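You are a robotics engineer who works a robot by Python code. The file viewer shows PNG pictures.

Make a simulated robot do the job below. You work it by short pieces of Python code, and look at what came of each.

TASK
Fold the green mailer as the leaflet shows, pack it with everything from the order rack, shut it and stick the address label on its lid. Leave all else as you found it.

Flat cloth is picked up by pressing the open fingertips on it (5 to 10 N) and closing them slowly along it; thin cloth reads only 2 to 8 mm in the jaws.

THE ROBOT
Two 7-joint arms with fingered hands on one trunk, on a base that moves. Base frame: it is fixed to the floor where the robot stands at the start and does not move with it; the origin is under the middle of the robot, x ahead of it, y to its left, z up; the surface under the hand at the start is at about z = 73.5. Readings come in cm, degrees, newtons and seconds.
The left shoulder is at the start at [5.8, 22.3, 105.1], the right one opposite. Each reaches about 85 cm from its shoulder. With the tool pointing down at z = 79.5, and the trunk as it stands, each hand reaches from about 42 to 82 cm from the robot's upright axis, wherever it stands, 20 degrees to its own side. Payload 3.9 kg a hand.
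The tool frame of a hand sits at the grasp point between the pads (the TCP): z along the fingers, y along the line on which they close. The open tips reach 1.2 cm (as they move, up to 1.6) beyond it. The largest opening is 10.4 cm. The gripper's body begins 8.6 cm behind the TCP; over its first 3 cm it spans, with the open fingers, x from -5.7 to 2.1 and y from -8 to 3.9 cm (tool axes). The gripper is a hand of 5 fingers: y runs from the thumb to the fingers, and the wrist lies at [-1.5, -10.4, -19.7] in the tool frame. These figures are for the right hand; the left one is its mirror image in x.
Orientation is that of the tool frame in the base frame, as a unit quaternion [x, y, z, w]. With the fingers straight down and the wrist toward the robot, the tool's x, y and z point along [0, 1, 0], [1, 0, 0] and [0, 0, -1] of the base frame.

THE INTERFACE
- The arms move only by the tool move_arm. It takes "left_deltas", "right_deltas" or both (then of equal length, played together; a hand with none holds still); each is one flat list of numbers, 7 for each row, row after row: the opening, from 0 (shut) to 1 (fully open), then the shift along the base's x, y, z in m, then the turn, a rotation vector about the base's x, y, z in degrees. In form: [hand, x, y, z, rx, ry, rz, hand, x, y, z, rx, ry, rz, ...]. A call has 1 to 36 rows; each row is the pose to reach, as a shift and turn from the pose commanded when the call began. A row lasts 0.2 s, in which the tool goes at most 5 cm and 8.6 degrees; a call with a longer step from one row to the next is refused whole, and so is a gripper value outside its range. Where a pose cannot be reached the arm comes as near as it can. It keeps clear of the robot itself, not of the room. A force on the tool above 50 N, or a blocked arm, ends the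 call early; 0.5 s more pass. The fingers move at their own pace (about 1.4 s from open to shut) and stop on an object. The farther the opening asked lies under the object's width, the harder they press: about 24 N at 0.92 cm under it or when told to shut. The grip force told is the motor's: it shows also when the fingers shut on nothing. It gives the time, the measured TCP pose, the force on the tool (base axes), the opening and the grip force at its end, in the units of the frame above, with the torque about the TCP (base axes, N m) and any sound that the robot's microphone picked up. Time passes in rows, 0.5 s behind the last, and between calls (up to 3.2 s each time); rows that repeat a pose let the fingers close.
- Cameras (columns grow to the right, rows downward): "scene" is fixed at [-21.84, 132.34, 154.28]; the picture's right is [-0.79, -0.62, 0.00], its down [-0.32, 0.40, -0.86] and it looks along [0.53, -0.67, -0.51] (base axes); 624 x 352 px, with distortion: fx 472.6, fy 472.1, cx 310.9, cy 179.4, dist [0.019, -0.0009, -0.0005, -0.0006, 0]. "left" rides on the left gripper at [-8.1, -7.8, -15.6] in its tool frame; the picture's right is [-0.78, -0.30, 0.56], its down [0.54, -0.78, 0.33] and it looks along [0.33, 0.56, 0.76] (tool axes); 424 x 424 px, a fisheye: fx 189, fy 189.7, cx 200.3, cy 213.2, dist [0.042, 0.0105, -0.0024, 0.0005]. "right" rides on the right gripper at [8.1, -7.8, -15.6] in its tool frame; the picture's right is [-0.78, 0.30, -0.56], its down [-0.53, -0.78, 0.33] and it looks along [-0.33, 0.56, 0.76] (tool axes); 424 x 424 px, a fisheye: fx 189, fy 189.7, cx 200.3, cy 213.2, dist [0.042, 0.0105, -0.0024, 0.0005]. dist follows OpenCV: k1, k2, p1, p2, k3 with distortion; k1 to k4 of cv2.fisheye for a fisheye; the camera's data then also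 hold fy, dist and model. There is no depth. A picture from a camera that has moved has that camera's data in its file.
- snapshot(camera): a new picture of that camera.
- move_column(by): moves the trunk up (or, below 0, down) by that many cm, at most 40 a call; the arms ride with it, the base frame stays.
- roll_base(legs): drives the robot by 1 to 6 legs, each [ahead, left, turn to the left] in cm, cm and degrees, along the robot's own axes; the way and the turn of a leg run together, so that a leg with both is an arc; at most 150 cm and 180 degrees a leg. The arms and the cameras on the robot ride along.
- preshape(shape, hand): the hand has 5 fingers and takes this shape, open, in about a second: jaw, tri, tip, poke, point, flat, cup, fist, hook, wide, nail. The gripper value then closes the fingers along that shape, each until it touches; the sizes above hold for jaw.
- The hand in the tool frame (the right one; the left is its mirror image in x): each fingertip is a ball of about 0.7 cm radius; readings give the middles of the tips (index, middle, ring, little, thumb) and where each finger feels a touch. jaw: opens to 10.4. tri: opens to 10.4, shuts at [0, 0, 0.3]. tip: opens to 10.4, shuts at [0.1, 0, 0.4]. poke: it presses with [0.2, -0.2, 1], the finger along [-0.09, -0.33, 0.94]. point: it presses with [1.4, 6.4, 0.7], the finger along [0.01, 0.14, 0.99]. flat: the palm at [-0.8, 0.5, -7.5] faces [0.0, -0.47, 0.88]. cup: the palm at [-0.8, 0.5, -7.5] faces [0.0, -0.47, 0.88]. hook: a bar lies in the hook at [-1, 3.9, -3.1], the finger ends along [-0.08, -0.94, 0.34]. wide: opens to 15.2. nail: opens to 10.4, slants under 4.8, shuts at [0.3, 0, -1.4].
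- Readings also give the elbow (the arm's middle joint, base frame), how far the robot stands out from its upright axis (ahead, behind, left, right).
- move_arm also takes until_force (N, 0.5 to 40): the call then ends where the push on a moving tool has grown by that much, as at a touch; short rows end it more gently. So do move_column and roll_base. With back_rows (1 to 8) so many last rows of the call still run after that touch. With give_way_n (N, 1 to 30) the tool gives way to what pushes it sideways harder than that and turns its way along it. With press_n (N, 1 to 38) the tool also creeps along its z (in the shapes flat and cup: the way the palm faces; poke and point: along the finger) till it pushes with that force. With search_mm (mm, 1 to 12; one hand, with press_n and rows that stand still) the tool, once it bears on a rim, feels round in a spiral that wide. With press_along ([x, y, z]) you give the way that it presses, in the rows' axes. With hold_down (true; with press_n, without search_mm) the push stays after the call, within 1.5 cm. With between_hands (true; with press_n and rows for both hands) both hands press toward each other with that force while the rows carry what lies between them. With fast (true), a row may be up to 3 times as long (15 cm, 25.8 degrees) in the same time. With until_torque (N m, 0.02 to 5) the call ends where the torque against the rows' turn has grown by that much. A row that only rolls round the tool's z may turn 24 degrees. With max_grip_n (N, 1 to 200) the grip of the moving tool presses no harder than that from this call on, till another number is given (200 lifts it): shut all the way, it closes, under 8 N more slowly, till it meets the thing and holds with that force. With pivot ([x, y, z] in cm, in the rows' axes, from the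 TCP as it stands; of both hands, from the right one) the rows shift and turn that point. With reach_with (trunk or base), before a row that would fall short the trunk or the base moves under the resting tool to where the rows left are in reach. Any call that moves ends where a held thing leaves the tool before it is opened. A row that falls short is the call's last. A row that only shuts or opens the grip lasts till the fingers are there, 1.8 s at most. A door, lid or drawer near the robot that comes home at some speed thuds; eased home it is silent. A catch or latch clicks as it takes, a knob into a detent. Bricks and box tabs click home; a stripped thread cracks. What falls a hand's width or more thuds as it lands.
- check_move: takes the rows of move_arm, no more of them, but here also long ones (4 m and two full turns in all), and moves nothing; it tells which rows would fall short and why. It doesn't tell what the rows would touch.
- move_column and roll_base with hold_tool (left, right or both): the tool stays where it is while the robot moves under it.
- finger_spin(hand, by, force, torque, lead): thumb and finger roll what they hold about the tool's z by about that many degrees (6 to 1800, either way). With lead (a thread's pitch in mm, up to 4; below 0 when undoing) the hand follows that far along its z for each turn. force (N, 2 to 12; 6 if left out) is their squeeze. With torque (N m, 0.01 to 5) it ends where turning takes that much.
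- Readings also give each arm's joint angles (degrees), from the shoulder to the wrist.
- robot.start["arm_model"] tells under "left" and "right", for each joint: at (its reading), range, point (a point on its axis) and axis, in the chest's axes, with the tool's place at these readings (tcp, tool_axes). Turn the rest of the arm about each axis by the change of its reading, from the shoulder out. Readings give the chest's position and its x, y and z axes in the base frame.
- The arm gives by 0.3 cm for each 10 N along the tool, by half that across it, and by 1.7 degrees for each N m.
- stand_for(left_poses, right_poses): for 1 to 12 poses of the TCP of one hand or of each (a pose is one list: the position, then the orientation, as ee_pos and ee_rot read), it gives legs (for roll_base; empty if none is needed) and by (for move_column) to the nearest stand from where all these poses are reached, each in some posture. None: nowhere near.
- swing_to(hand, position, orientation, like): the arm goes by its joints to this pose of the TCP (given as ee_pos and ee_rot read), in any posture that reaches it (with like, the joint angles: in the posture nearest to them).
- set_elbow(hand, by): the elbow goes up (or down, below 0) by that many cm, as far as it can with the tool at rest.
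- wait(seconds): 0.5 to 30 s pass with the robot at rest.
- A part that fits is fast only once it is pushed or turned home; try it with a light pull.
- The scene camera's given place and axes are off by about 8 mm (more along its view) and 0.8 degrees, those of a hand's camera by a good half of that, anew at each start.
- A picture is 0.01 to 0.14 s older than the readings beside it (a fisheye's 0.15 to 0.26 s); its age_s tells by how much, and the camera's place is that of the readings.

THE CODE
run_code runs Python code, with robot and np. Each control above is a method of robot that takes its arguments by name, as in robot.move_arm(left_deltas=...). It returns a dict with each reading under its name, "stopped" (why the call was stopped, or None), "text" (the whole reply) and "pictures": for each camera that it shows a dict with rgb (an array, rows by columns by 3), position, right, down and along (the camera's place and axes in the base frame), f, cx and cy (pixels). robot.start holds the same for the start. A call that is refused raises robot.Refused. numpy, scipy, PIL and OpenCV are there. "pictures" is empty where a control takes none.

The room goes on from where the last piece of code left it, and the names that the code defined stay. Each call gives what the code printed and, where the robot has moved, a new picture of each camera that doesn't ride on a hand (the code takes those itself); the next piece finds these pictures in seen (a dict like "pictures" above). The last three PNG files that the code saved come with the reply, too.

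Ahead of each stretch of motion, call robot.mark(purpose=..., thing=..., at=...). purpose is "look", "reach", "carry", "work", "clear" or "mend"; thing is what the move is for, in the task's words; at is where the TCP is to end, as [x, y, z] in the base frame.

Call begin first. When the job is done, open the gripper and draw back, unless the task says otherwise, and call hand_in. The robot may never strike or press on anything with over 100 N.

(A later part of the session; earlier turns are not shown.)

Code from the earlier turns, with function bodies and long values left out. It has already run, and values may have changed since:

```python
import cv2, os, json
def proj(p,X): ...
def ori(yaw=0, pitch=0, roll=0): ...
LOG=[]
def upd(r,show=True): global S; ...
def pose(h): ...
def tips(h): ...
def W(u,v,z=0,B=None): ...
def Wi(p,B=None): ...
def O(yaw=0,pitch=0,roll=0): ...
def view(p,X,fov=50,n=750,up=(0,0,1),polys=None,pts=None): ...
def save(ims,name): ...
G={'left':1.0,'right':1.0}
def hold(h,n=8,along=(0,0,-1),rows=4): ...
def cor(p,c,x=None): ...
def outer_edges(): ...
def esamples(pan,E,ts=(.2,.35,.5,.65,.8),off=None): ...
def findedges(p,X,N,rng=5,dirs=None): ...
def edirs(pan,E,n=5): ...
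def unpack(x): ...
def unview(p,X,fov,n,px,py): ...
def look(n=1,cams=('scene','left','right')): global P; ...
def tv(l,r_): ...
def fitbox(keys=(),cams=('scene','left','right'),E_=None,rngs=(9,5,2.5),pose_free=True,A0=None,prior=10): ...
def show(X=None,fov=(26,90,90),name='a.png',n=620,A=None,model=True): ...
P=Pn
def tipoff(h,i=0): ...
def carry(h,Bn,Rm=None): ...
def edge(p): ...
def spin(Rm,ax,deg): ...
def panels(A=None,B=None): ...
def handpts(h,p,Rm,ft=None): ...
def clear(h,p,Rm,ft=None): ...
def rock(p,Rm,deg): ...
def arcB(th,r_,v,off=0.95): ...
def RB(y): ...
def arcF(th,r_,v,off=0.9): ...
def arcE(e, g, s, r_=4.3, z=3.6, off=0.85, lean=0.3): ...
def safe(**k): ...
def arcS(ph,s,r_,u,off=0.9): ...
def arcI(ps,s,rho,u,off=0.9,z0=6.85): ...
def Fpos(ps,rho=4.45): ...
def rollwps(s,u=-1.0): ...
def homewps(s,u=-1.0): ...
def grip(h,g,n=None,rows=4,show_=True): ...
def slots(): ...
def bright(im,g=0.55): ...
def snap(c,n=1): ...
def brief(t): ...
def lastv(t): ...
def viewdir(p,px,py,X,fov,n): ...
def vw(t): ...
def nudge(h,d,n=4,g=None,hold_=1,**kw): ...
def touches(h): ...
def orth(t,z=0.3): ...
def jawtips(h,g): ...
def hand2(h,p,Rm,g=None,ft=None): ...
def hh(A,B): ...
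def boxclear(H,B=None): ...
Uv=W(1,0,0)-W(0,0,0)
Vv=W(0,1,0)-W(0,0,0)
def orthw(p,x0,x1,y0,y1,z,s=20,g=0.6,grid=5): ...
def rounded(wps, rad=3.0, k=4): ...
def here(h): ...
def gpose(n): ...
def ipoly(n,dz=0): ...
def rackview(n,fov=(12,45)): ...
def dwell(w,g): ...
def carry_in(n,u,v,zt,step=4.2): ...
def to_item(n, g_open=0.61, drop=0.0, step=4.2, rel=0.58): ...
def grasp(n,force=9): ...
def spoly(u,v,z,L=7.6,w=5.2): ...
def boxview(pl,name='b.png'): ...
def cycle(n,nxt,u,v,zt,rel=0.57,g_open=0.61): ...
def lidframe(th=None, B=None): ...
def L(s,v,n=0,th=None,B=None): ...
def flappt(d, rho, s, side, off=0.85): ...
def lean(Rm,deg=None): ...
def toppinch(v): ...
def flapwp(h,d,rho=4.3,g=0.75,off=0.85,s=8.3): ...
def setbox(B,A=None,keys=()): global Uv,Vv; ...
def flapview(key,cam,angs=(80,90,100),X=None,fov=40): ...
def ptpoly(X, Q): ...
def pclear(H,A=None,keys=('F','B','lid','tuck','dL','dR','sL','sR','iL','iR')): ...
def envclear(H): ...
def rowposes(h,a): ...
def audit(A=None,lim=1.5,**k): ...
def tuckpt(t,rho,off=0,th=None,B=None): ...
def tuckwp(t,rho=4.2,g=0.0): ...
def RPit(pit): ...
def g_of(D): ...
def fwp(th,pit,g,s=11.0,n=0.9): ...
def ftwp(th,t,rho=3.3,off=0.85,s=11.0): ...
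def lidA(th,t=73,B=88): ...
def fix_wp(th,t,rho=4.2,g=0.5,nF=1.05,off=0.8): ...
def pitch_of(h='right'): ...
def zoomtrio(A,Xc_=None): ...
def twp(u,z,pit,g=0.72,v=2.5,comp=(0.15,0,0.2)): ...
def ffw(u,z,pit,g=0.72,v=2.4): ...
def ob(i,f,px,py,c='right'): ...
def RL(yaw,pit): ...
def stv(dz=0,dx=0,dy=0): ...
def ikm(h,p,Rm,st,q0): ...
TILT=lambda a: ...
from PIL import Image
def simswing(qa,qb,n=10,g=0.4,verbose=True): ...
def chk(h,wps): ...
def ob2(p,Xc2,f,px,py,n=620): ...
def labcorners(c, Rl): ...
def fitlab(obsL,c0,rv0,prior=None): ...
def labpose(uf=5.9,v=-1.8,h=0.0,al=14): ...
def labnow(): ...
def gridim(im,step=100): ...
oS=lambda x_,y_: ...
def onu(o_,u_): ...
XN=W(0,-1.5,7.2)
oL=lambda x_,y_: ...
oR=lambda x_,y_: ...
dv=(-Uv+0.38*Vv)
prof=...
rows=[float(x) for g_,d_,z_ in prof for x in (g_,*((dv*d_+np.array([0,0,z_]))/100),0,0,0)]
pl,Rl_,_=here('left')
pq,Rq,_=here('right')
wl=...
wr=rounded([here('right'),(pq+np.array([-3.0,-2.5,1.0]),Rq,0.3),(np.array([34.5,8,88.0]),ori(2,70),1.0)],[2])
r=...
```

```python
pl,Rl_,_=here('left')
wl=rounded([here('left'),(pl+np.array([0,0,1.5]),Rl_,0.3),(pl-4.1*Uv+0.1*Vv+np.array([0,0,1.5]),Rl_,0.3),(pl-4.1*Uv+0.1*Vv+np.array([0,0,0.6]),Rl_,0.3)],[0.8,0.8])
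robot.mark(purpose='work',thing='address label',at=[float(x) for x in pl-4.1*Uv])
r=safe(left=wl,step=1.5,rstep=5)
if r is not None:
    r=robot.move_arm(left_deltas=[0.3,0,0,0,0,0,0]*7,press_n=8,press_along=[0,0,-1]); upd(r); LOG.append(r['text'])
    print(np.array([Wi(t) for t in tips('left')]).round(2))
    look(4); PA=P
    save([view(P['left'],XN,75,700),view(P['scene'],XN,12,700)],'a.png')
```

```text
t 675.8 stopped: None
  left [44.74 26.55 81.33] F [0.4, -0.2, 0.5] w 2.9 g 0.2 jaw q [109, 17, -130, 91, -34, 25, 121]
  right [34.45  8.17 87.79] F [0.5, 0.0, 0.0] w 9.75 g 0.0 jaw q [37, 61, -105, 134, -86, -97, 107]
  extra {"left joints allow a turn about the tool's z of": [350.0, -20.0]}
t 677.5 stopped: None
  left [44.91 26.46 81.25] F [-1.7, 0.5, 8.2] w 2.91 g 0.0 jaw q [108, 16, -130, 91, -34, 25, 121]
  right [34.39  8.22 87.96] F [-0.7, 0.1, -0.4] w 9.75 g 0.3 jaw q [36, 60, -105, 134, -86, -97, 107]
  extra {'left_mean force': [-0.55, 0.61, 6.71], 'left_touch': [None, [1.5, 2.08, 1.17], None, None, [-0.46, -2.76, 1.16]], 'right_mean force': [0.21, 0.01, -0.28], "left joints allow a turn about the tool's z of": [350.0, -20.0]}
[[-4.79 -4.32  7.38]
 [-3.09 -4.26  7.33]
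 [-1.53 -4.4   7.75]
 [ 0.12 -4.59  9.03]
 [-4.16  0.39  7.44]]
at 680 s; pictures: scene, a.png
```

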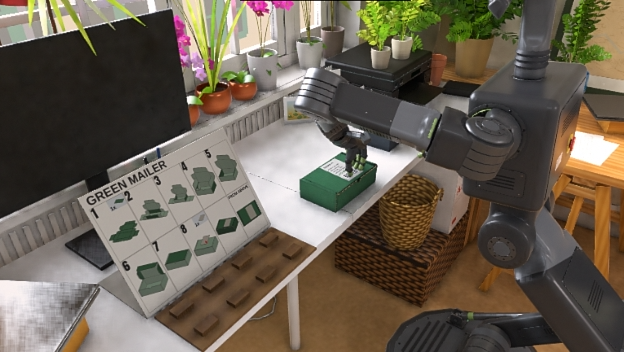

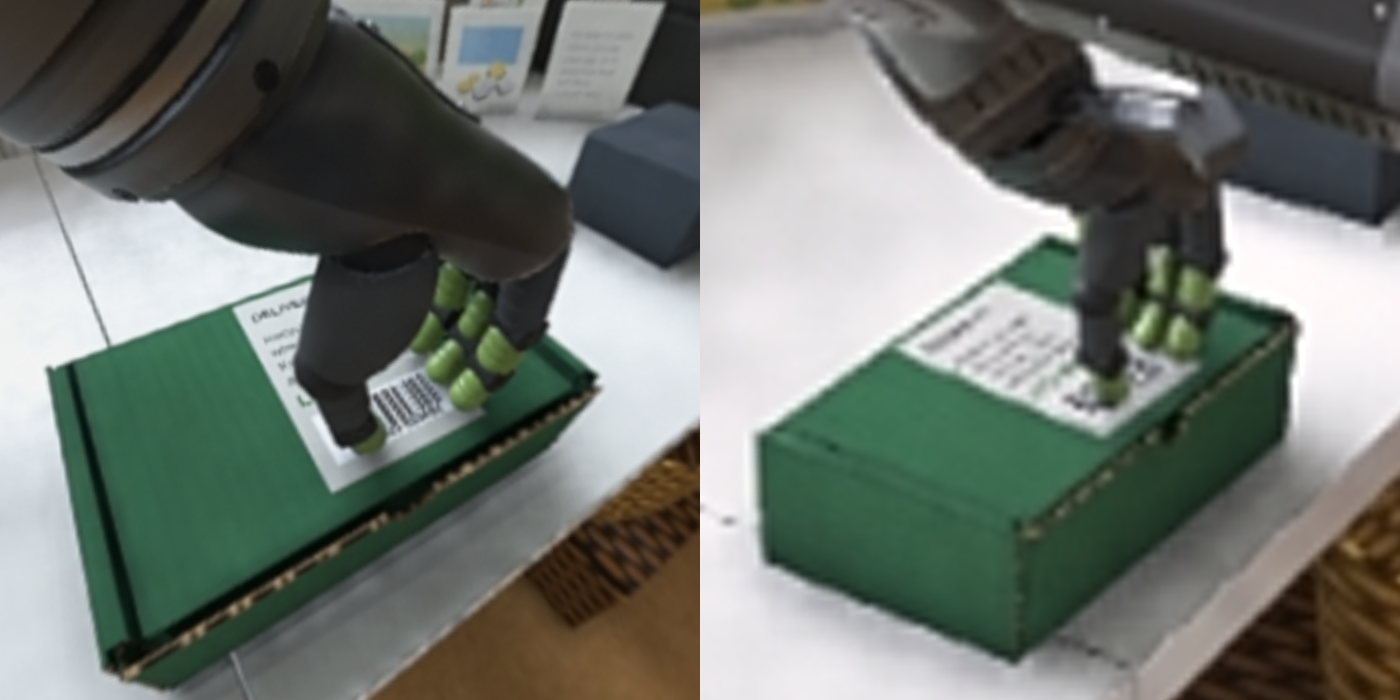

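```python
robot.mark(purpose='work',thing='address label',at=[float(x) for x in here('left')[0]+0.9*Vv])
rows=[float(x) for d_ in (0,0,0.15,0.4,0.65,0.9,0.9) for x in (0.3,*(Vv*d_/100),0,0,0)]
r=robot.move_arm(left_deltas=rows,press_n=2.5,press_along=[0,0,-1]); upd(r); LOG.append(r['text'])
print(np.array([Wi(t) for t in tips('left')]).round(2))
look(4)
def orthobox(p,z=6.65,s=30):
    us=np.arange(8.5,-8.5,-1/s); vs=np.arange(12.5,-12.5,-1/s); U_,V2=np.meshgrid(us,vs,indexing='ij')
    X_=W(0,0,z)+U_.reshape(-1,1)*Uv+V2.reshape(-1,1)*Vv; uv=proj(p,X_).astype(np.float32).reshape(len(us),len(vs),2)
    im=cv2.remap(np.asarray(p['rgb']).astype(np.uint8),uv[...,0],uv[...,1],cv2.INTER_CUBIC).copy()
    for k in range(-12,13,2):
        for j in range(-8,9,2): cv2.drawMarker(im,(int((12.5-k)*s),int((8.5-j)*s)),(255,255,0),cv2.MARKER_CROSS,5,1)
    return im
save([orthobox(PA['left']),orthobox(P['left'])],'a.png')
save([orthobox(PA['scene']),orthobox(P['scene'])],'b.png')
```

```text
t 681.6 stopped: None
  left [44.75 27.37 81.24] F [0.0, -1.3, 1.7] w 3.12 g 0.1 jaw q [108, 18, -130, 92, -34, 26, 120]
  right [34.44  8.08 87.87] F [0.0, -1.3, 0.1] w 9.75 g 0.1 jaw q [37, 61, -105, 134, -86, -97, 107]
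  extra {'left_touch': [None, [1.56, 2.09, 1.23], None, None, [-0.5, -2.78, 1.18]], "left joints allow a turn about the tool's z of": [340.0, -20.0]}
[[-4.89 -3.36  7.34]
 [-3.25 -3.35  7.33]
 [-1.68 -3.49  7.74]
 [-0.03 -3.67  9.03]
 [-4.43  1.27  7.35]]
at 684 s; pictures: scene, a.png, b.png
```

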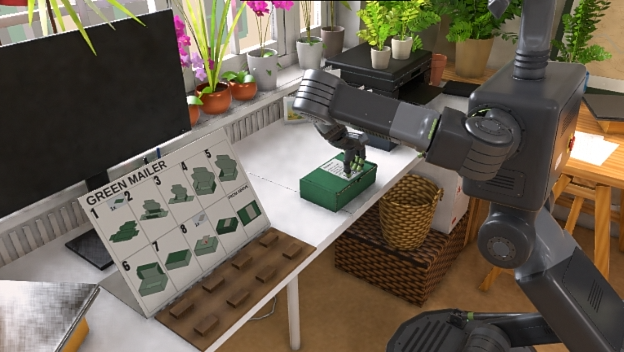

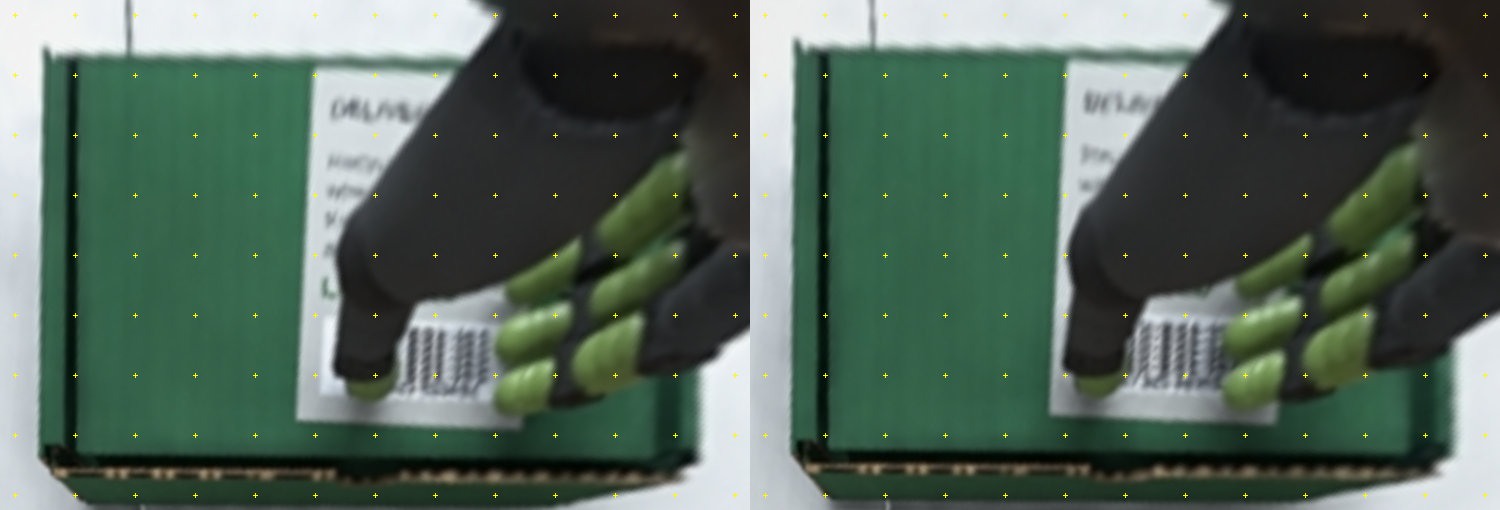

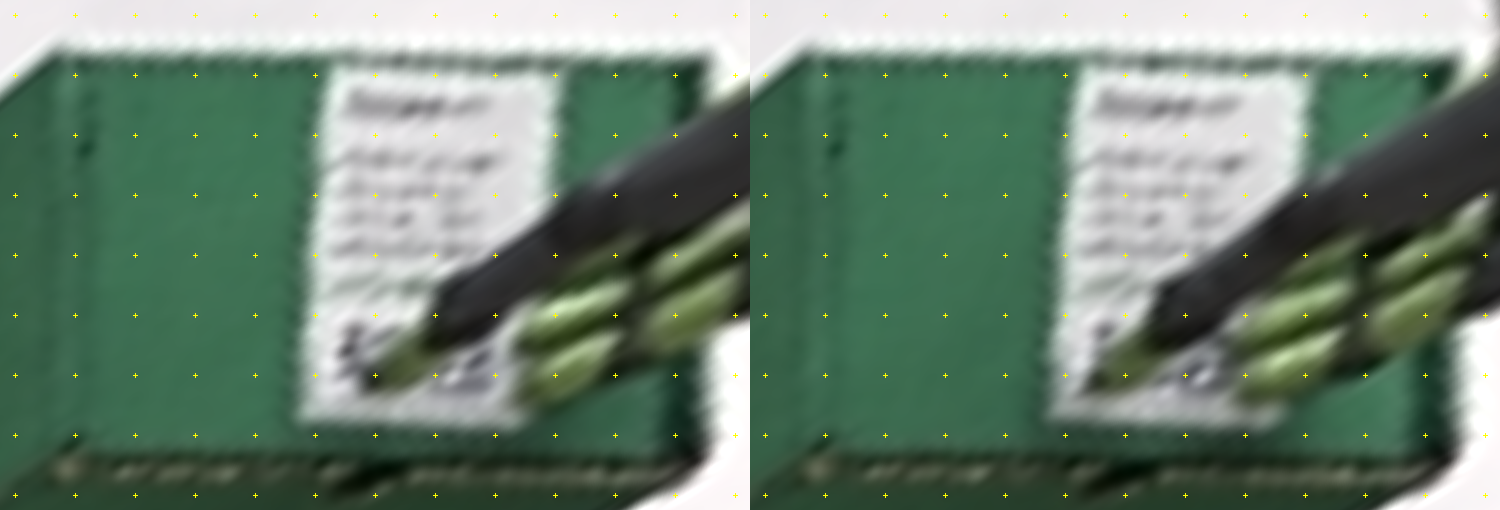

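```python
pl,Rl_,_=here('left')
wl=rounded([here('left'),(pl+np.array([0,1.5,6.0]),O(-90,4),0.45),(np.array([41.0,47.0,93.0]),O(-80,25),1.0)],[3.5])
audit(left=wl,step=3.5,rstep=6,lim=2.0)
robot.mark(purpose='clear',thing='green mailer',at=[41.0,47.0,93.0])
r=safe(left=wl,step=3.5,rstep=6,hold=2)
r=robot.wait(seconds=8); upd(r)
look(6)
save([view(P['left'],W(0,0,5),50,700),view(P['scene'],W(0,0,5),13,700)],'a.png')
save([orthobox(P['left']),orthobox(P['scene'])],'b.png')
s0=np.asarray(robot.start['pictures']['scene']['rgb']).astype(np.uint8); s1=np.asarray(P['scene']['rgb']).astype(np.uint8)
Image.fromarray(cv2.resize(np.vstack([s0,s1]),None,fx=2,fy=2,interpolation=cv2.INTER_CUBIC)).save('c.png')
```

```text
rows 9 every row is in reach left fingertips at the last pose, as now bent (base frame): [[40.8, 44.9, 93.4], [42.5, 45.1, 93.4], [44.1, 45.4, 93.8], [45.6, 46.0, 95.0
  0 {'l:lid': (1.6, 'md1'), 'l:tuck': (1.9, 'id1')}
t 688.9 stopped: None
  left [41.17 47.03 92.84] F [-0.3, 0.1, -0.4] w 10.3 g 0.1 jaw q [110, 69, -118, 108, -24, 43, 98]
  right [34.34  8.22 87.89] F [-0.2, -0.3, -0.3] w 9.75 g 0.1 jaw q [36, 60, -105, 134, -86, -97, 107]
  extra {'left_mean force': [-0.17, 0.44, 0.38], 'right_mean force': [-0.15, 0.14, -0.02], "left joints allow a turn about the tool's z of": [300.0, -30.0]}
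t 697.0 stopped: None
  left [41.16 47.03 92.83] F [0.1, 0.3, 0.2] w 10.3 g 0.2 jaw q [110, 69, -118, 108, -24, 43, 98]
  right [34.34  8.22 87.89] F [0.0, 0.1, -1.3] w 9.75 g 0.0 jaw q [37, 60, -105, 134, -86, -97, 107]
  extra {'left_mean force': [-0.13, -0.08, 0.04], 'right_mean force': [0.01, 0.12, 0.07]}
at 700 s; pictures: scene, a.png, b.png, c.png
```

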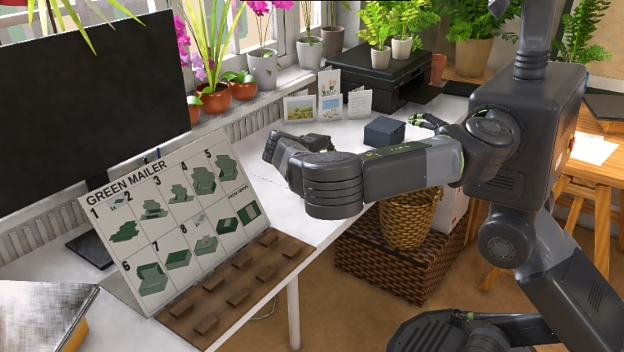

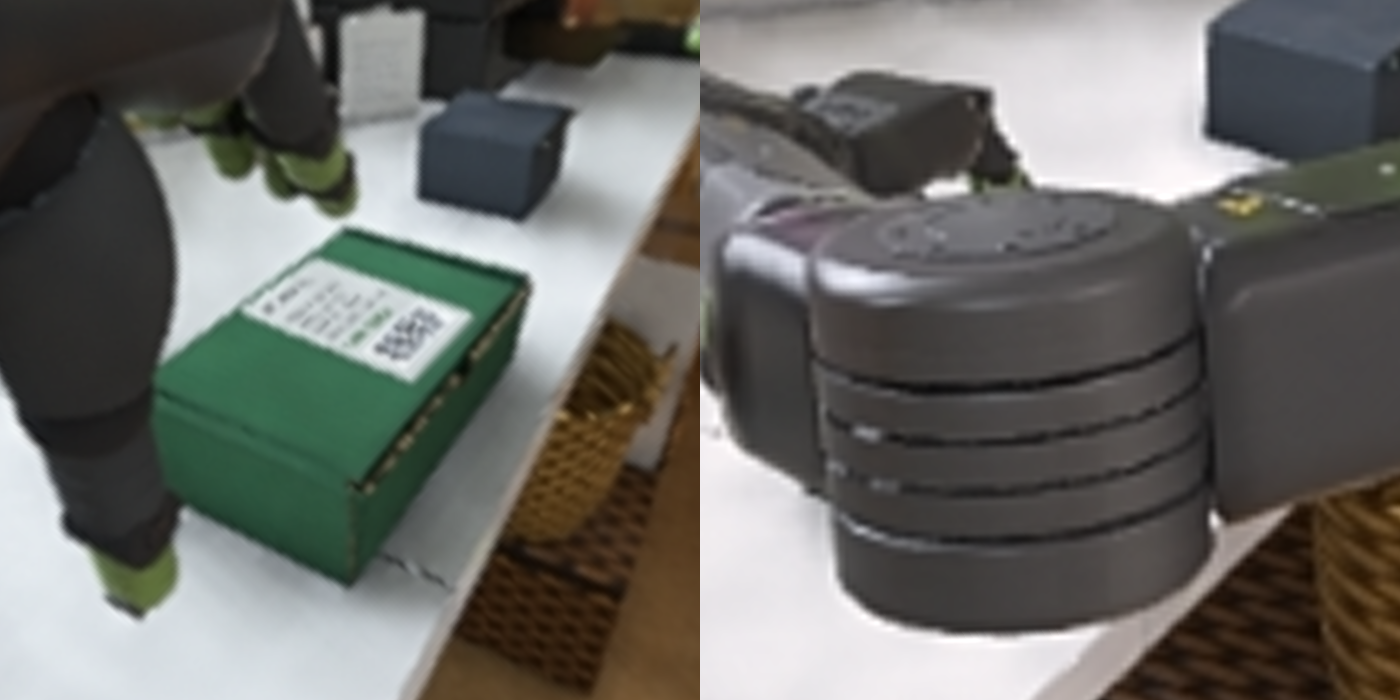

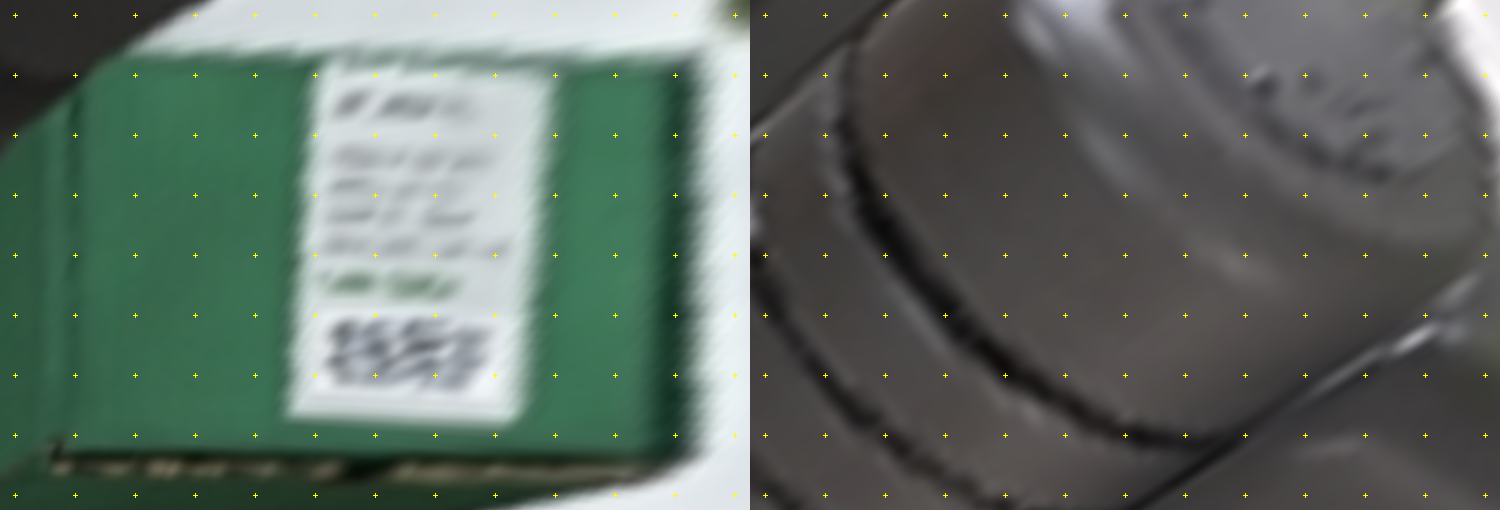

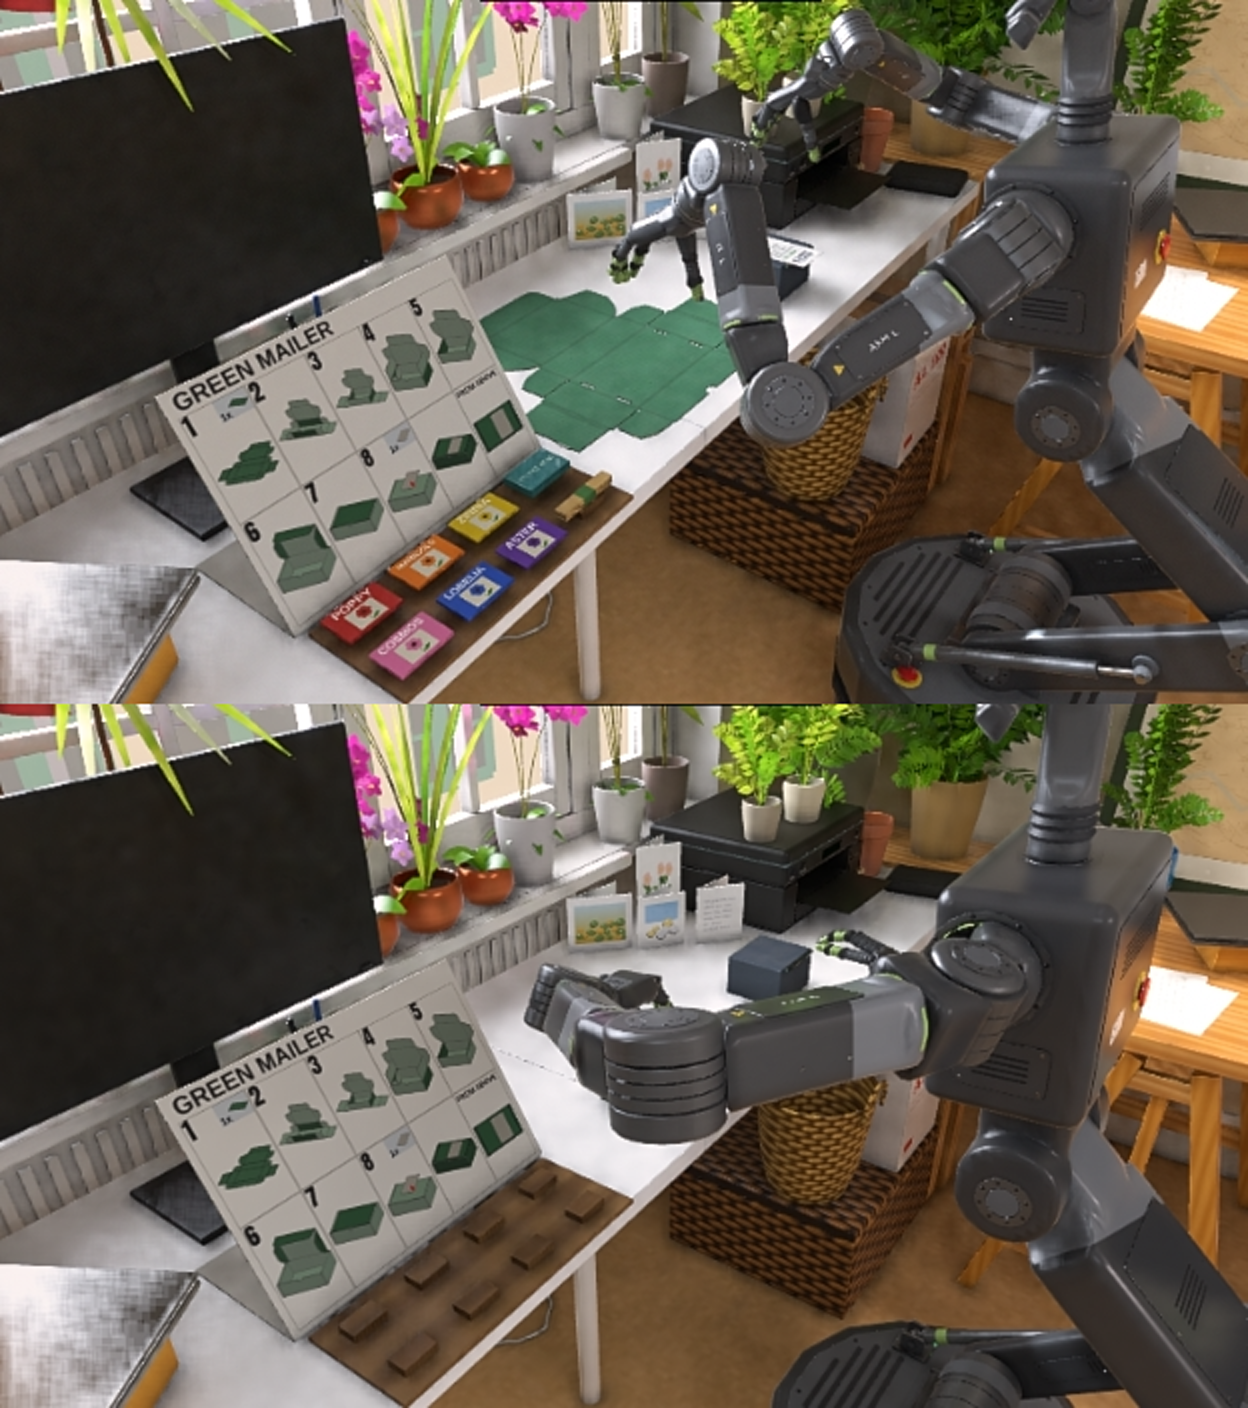

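Request:
hand_in()

```text
Handed in.
```

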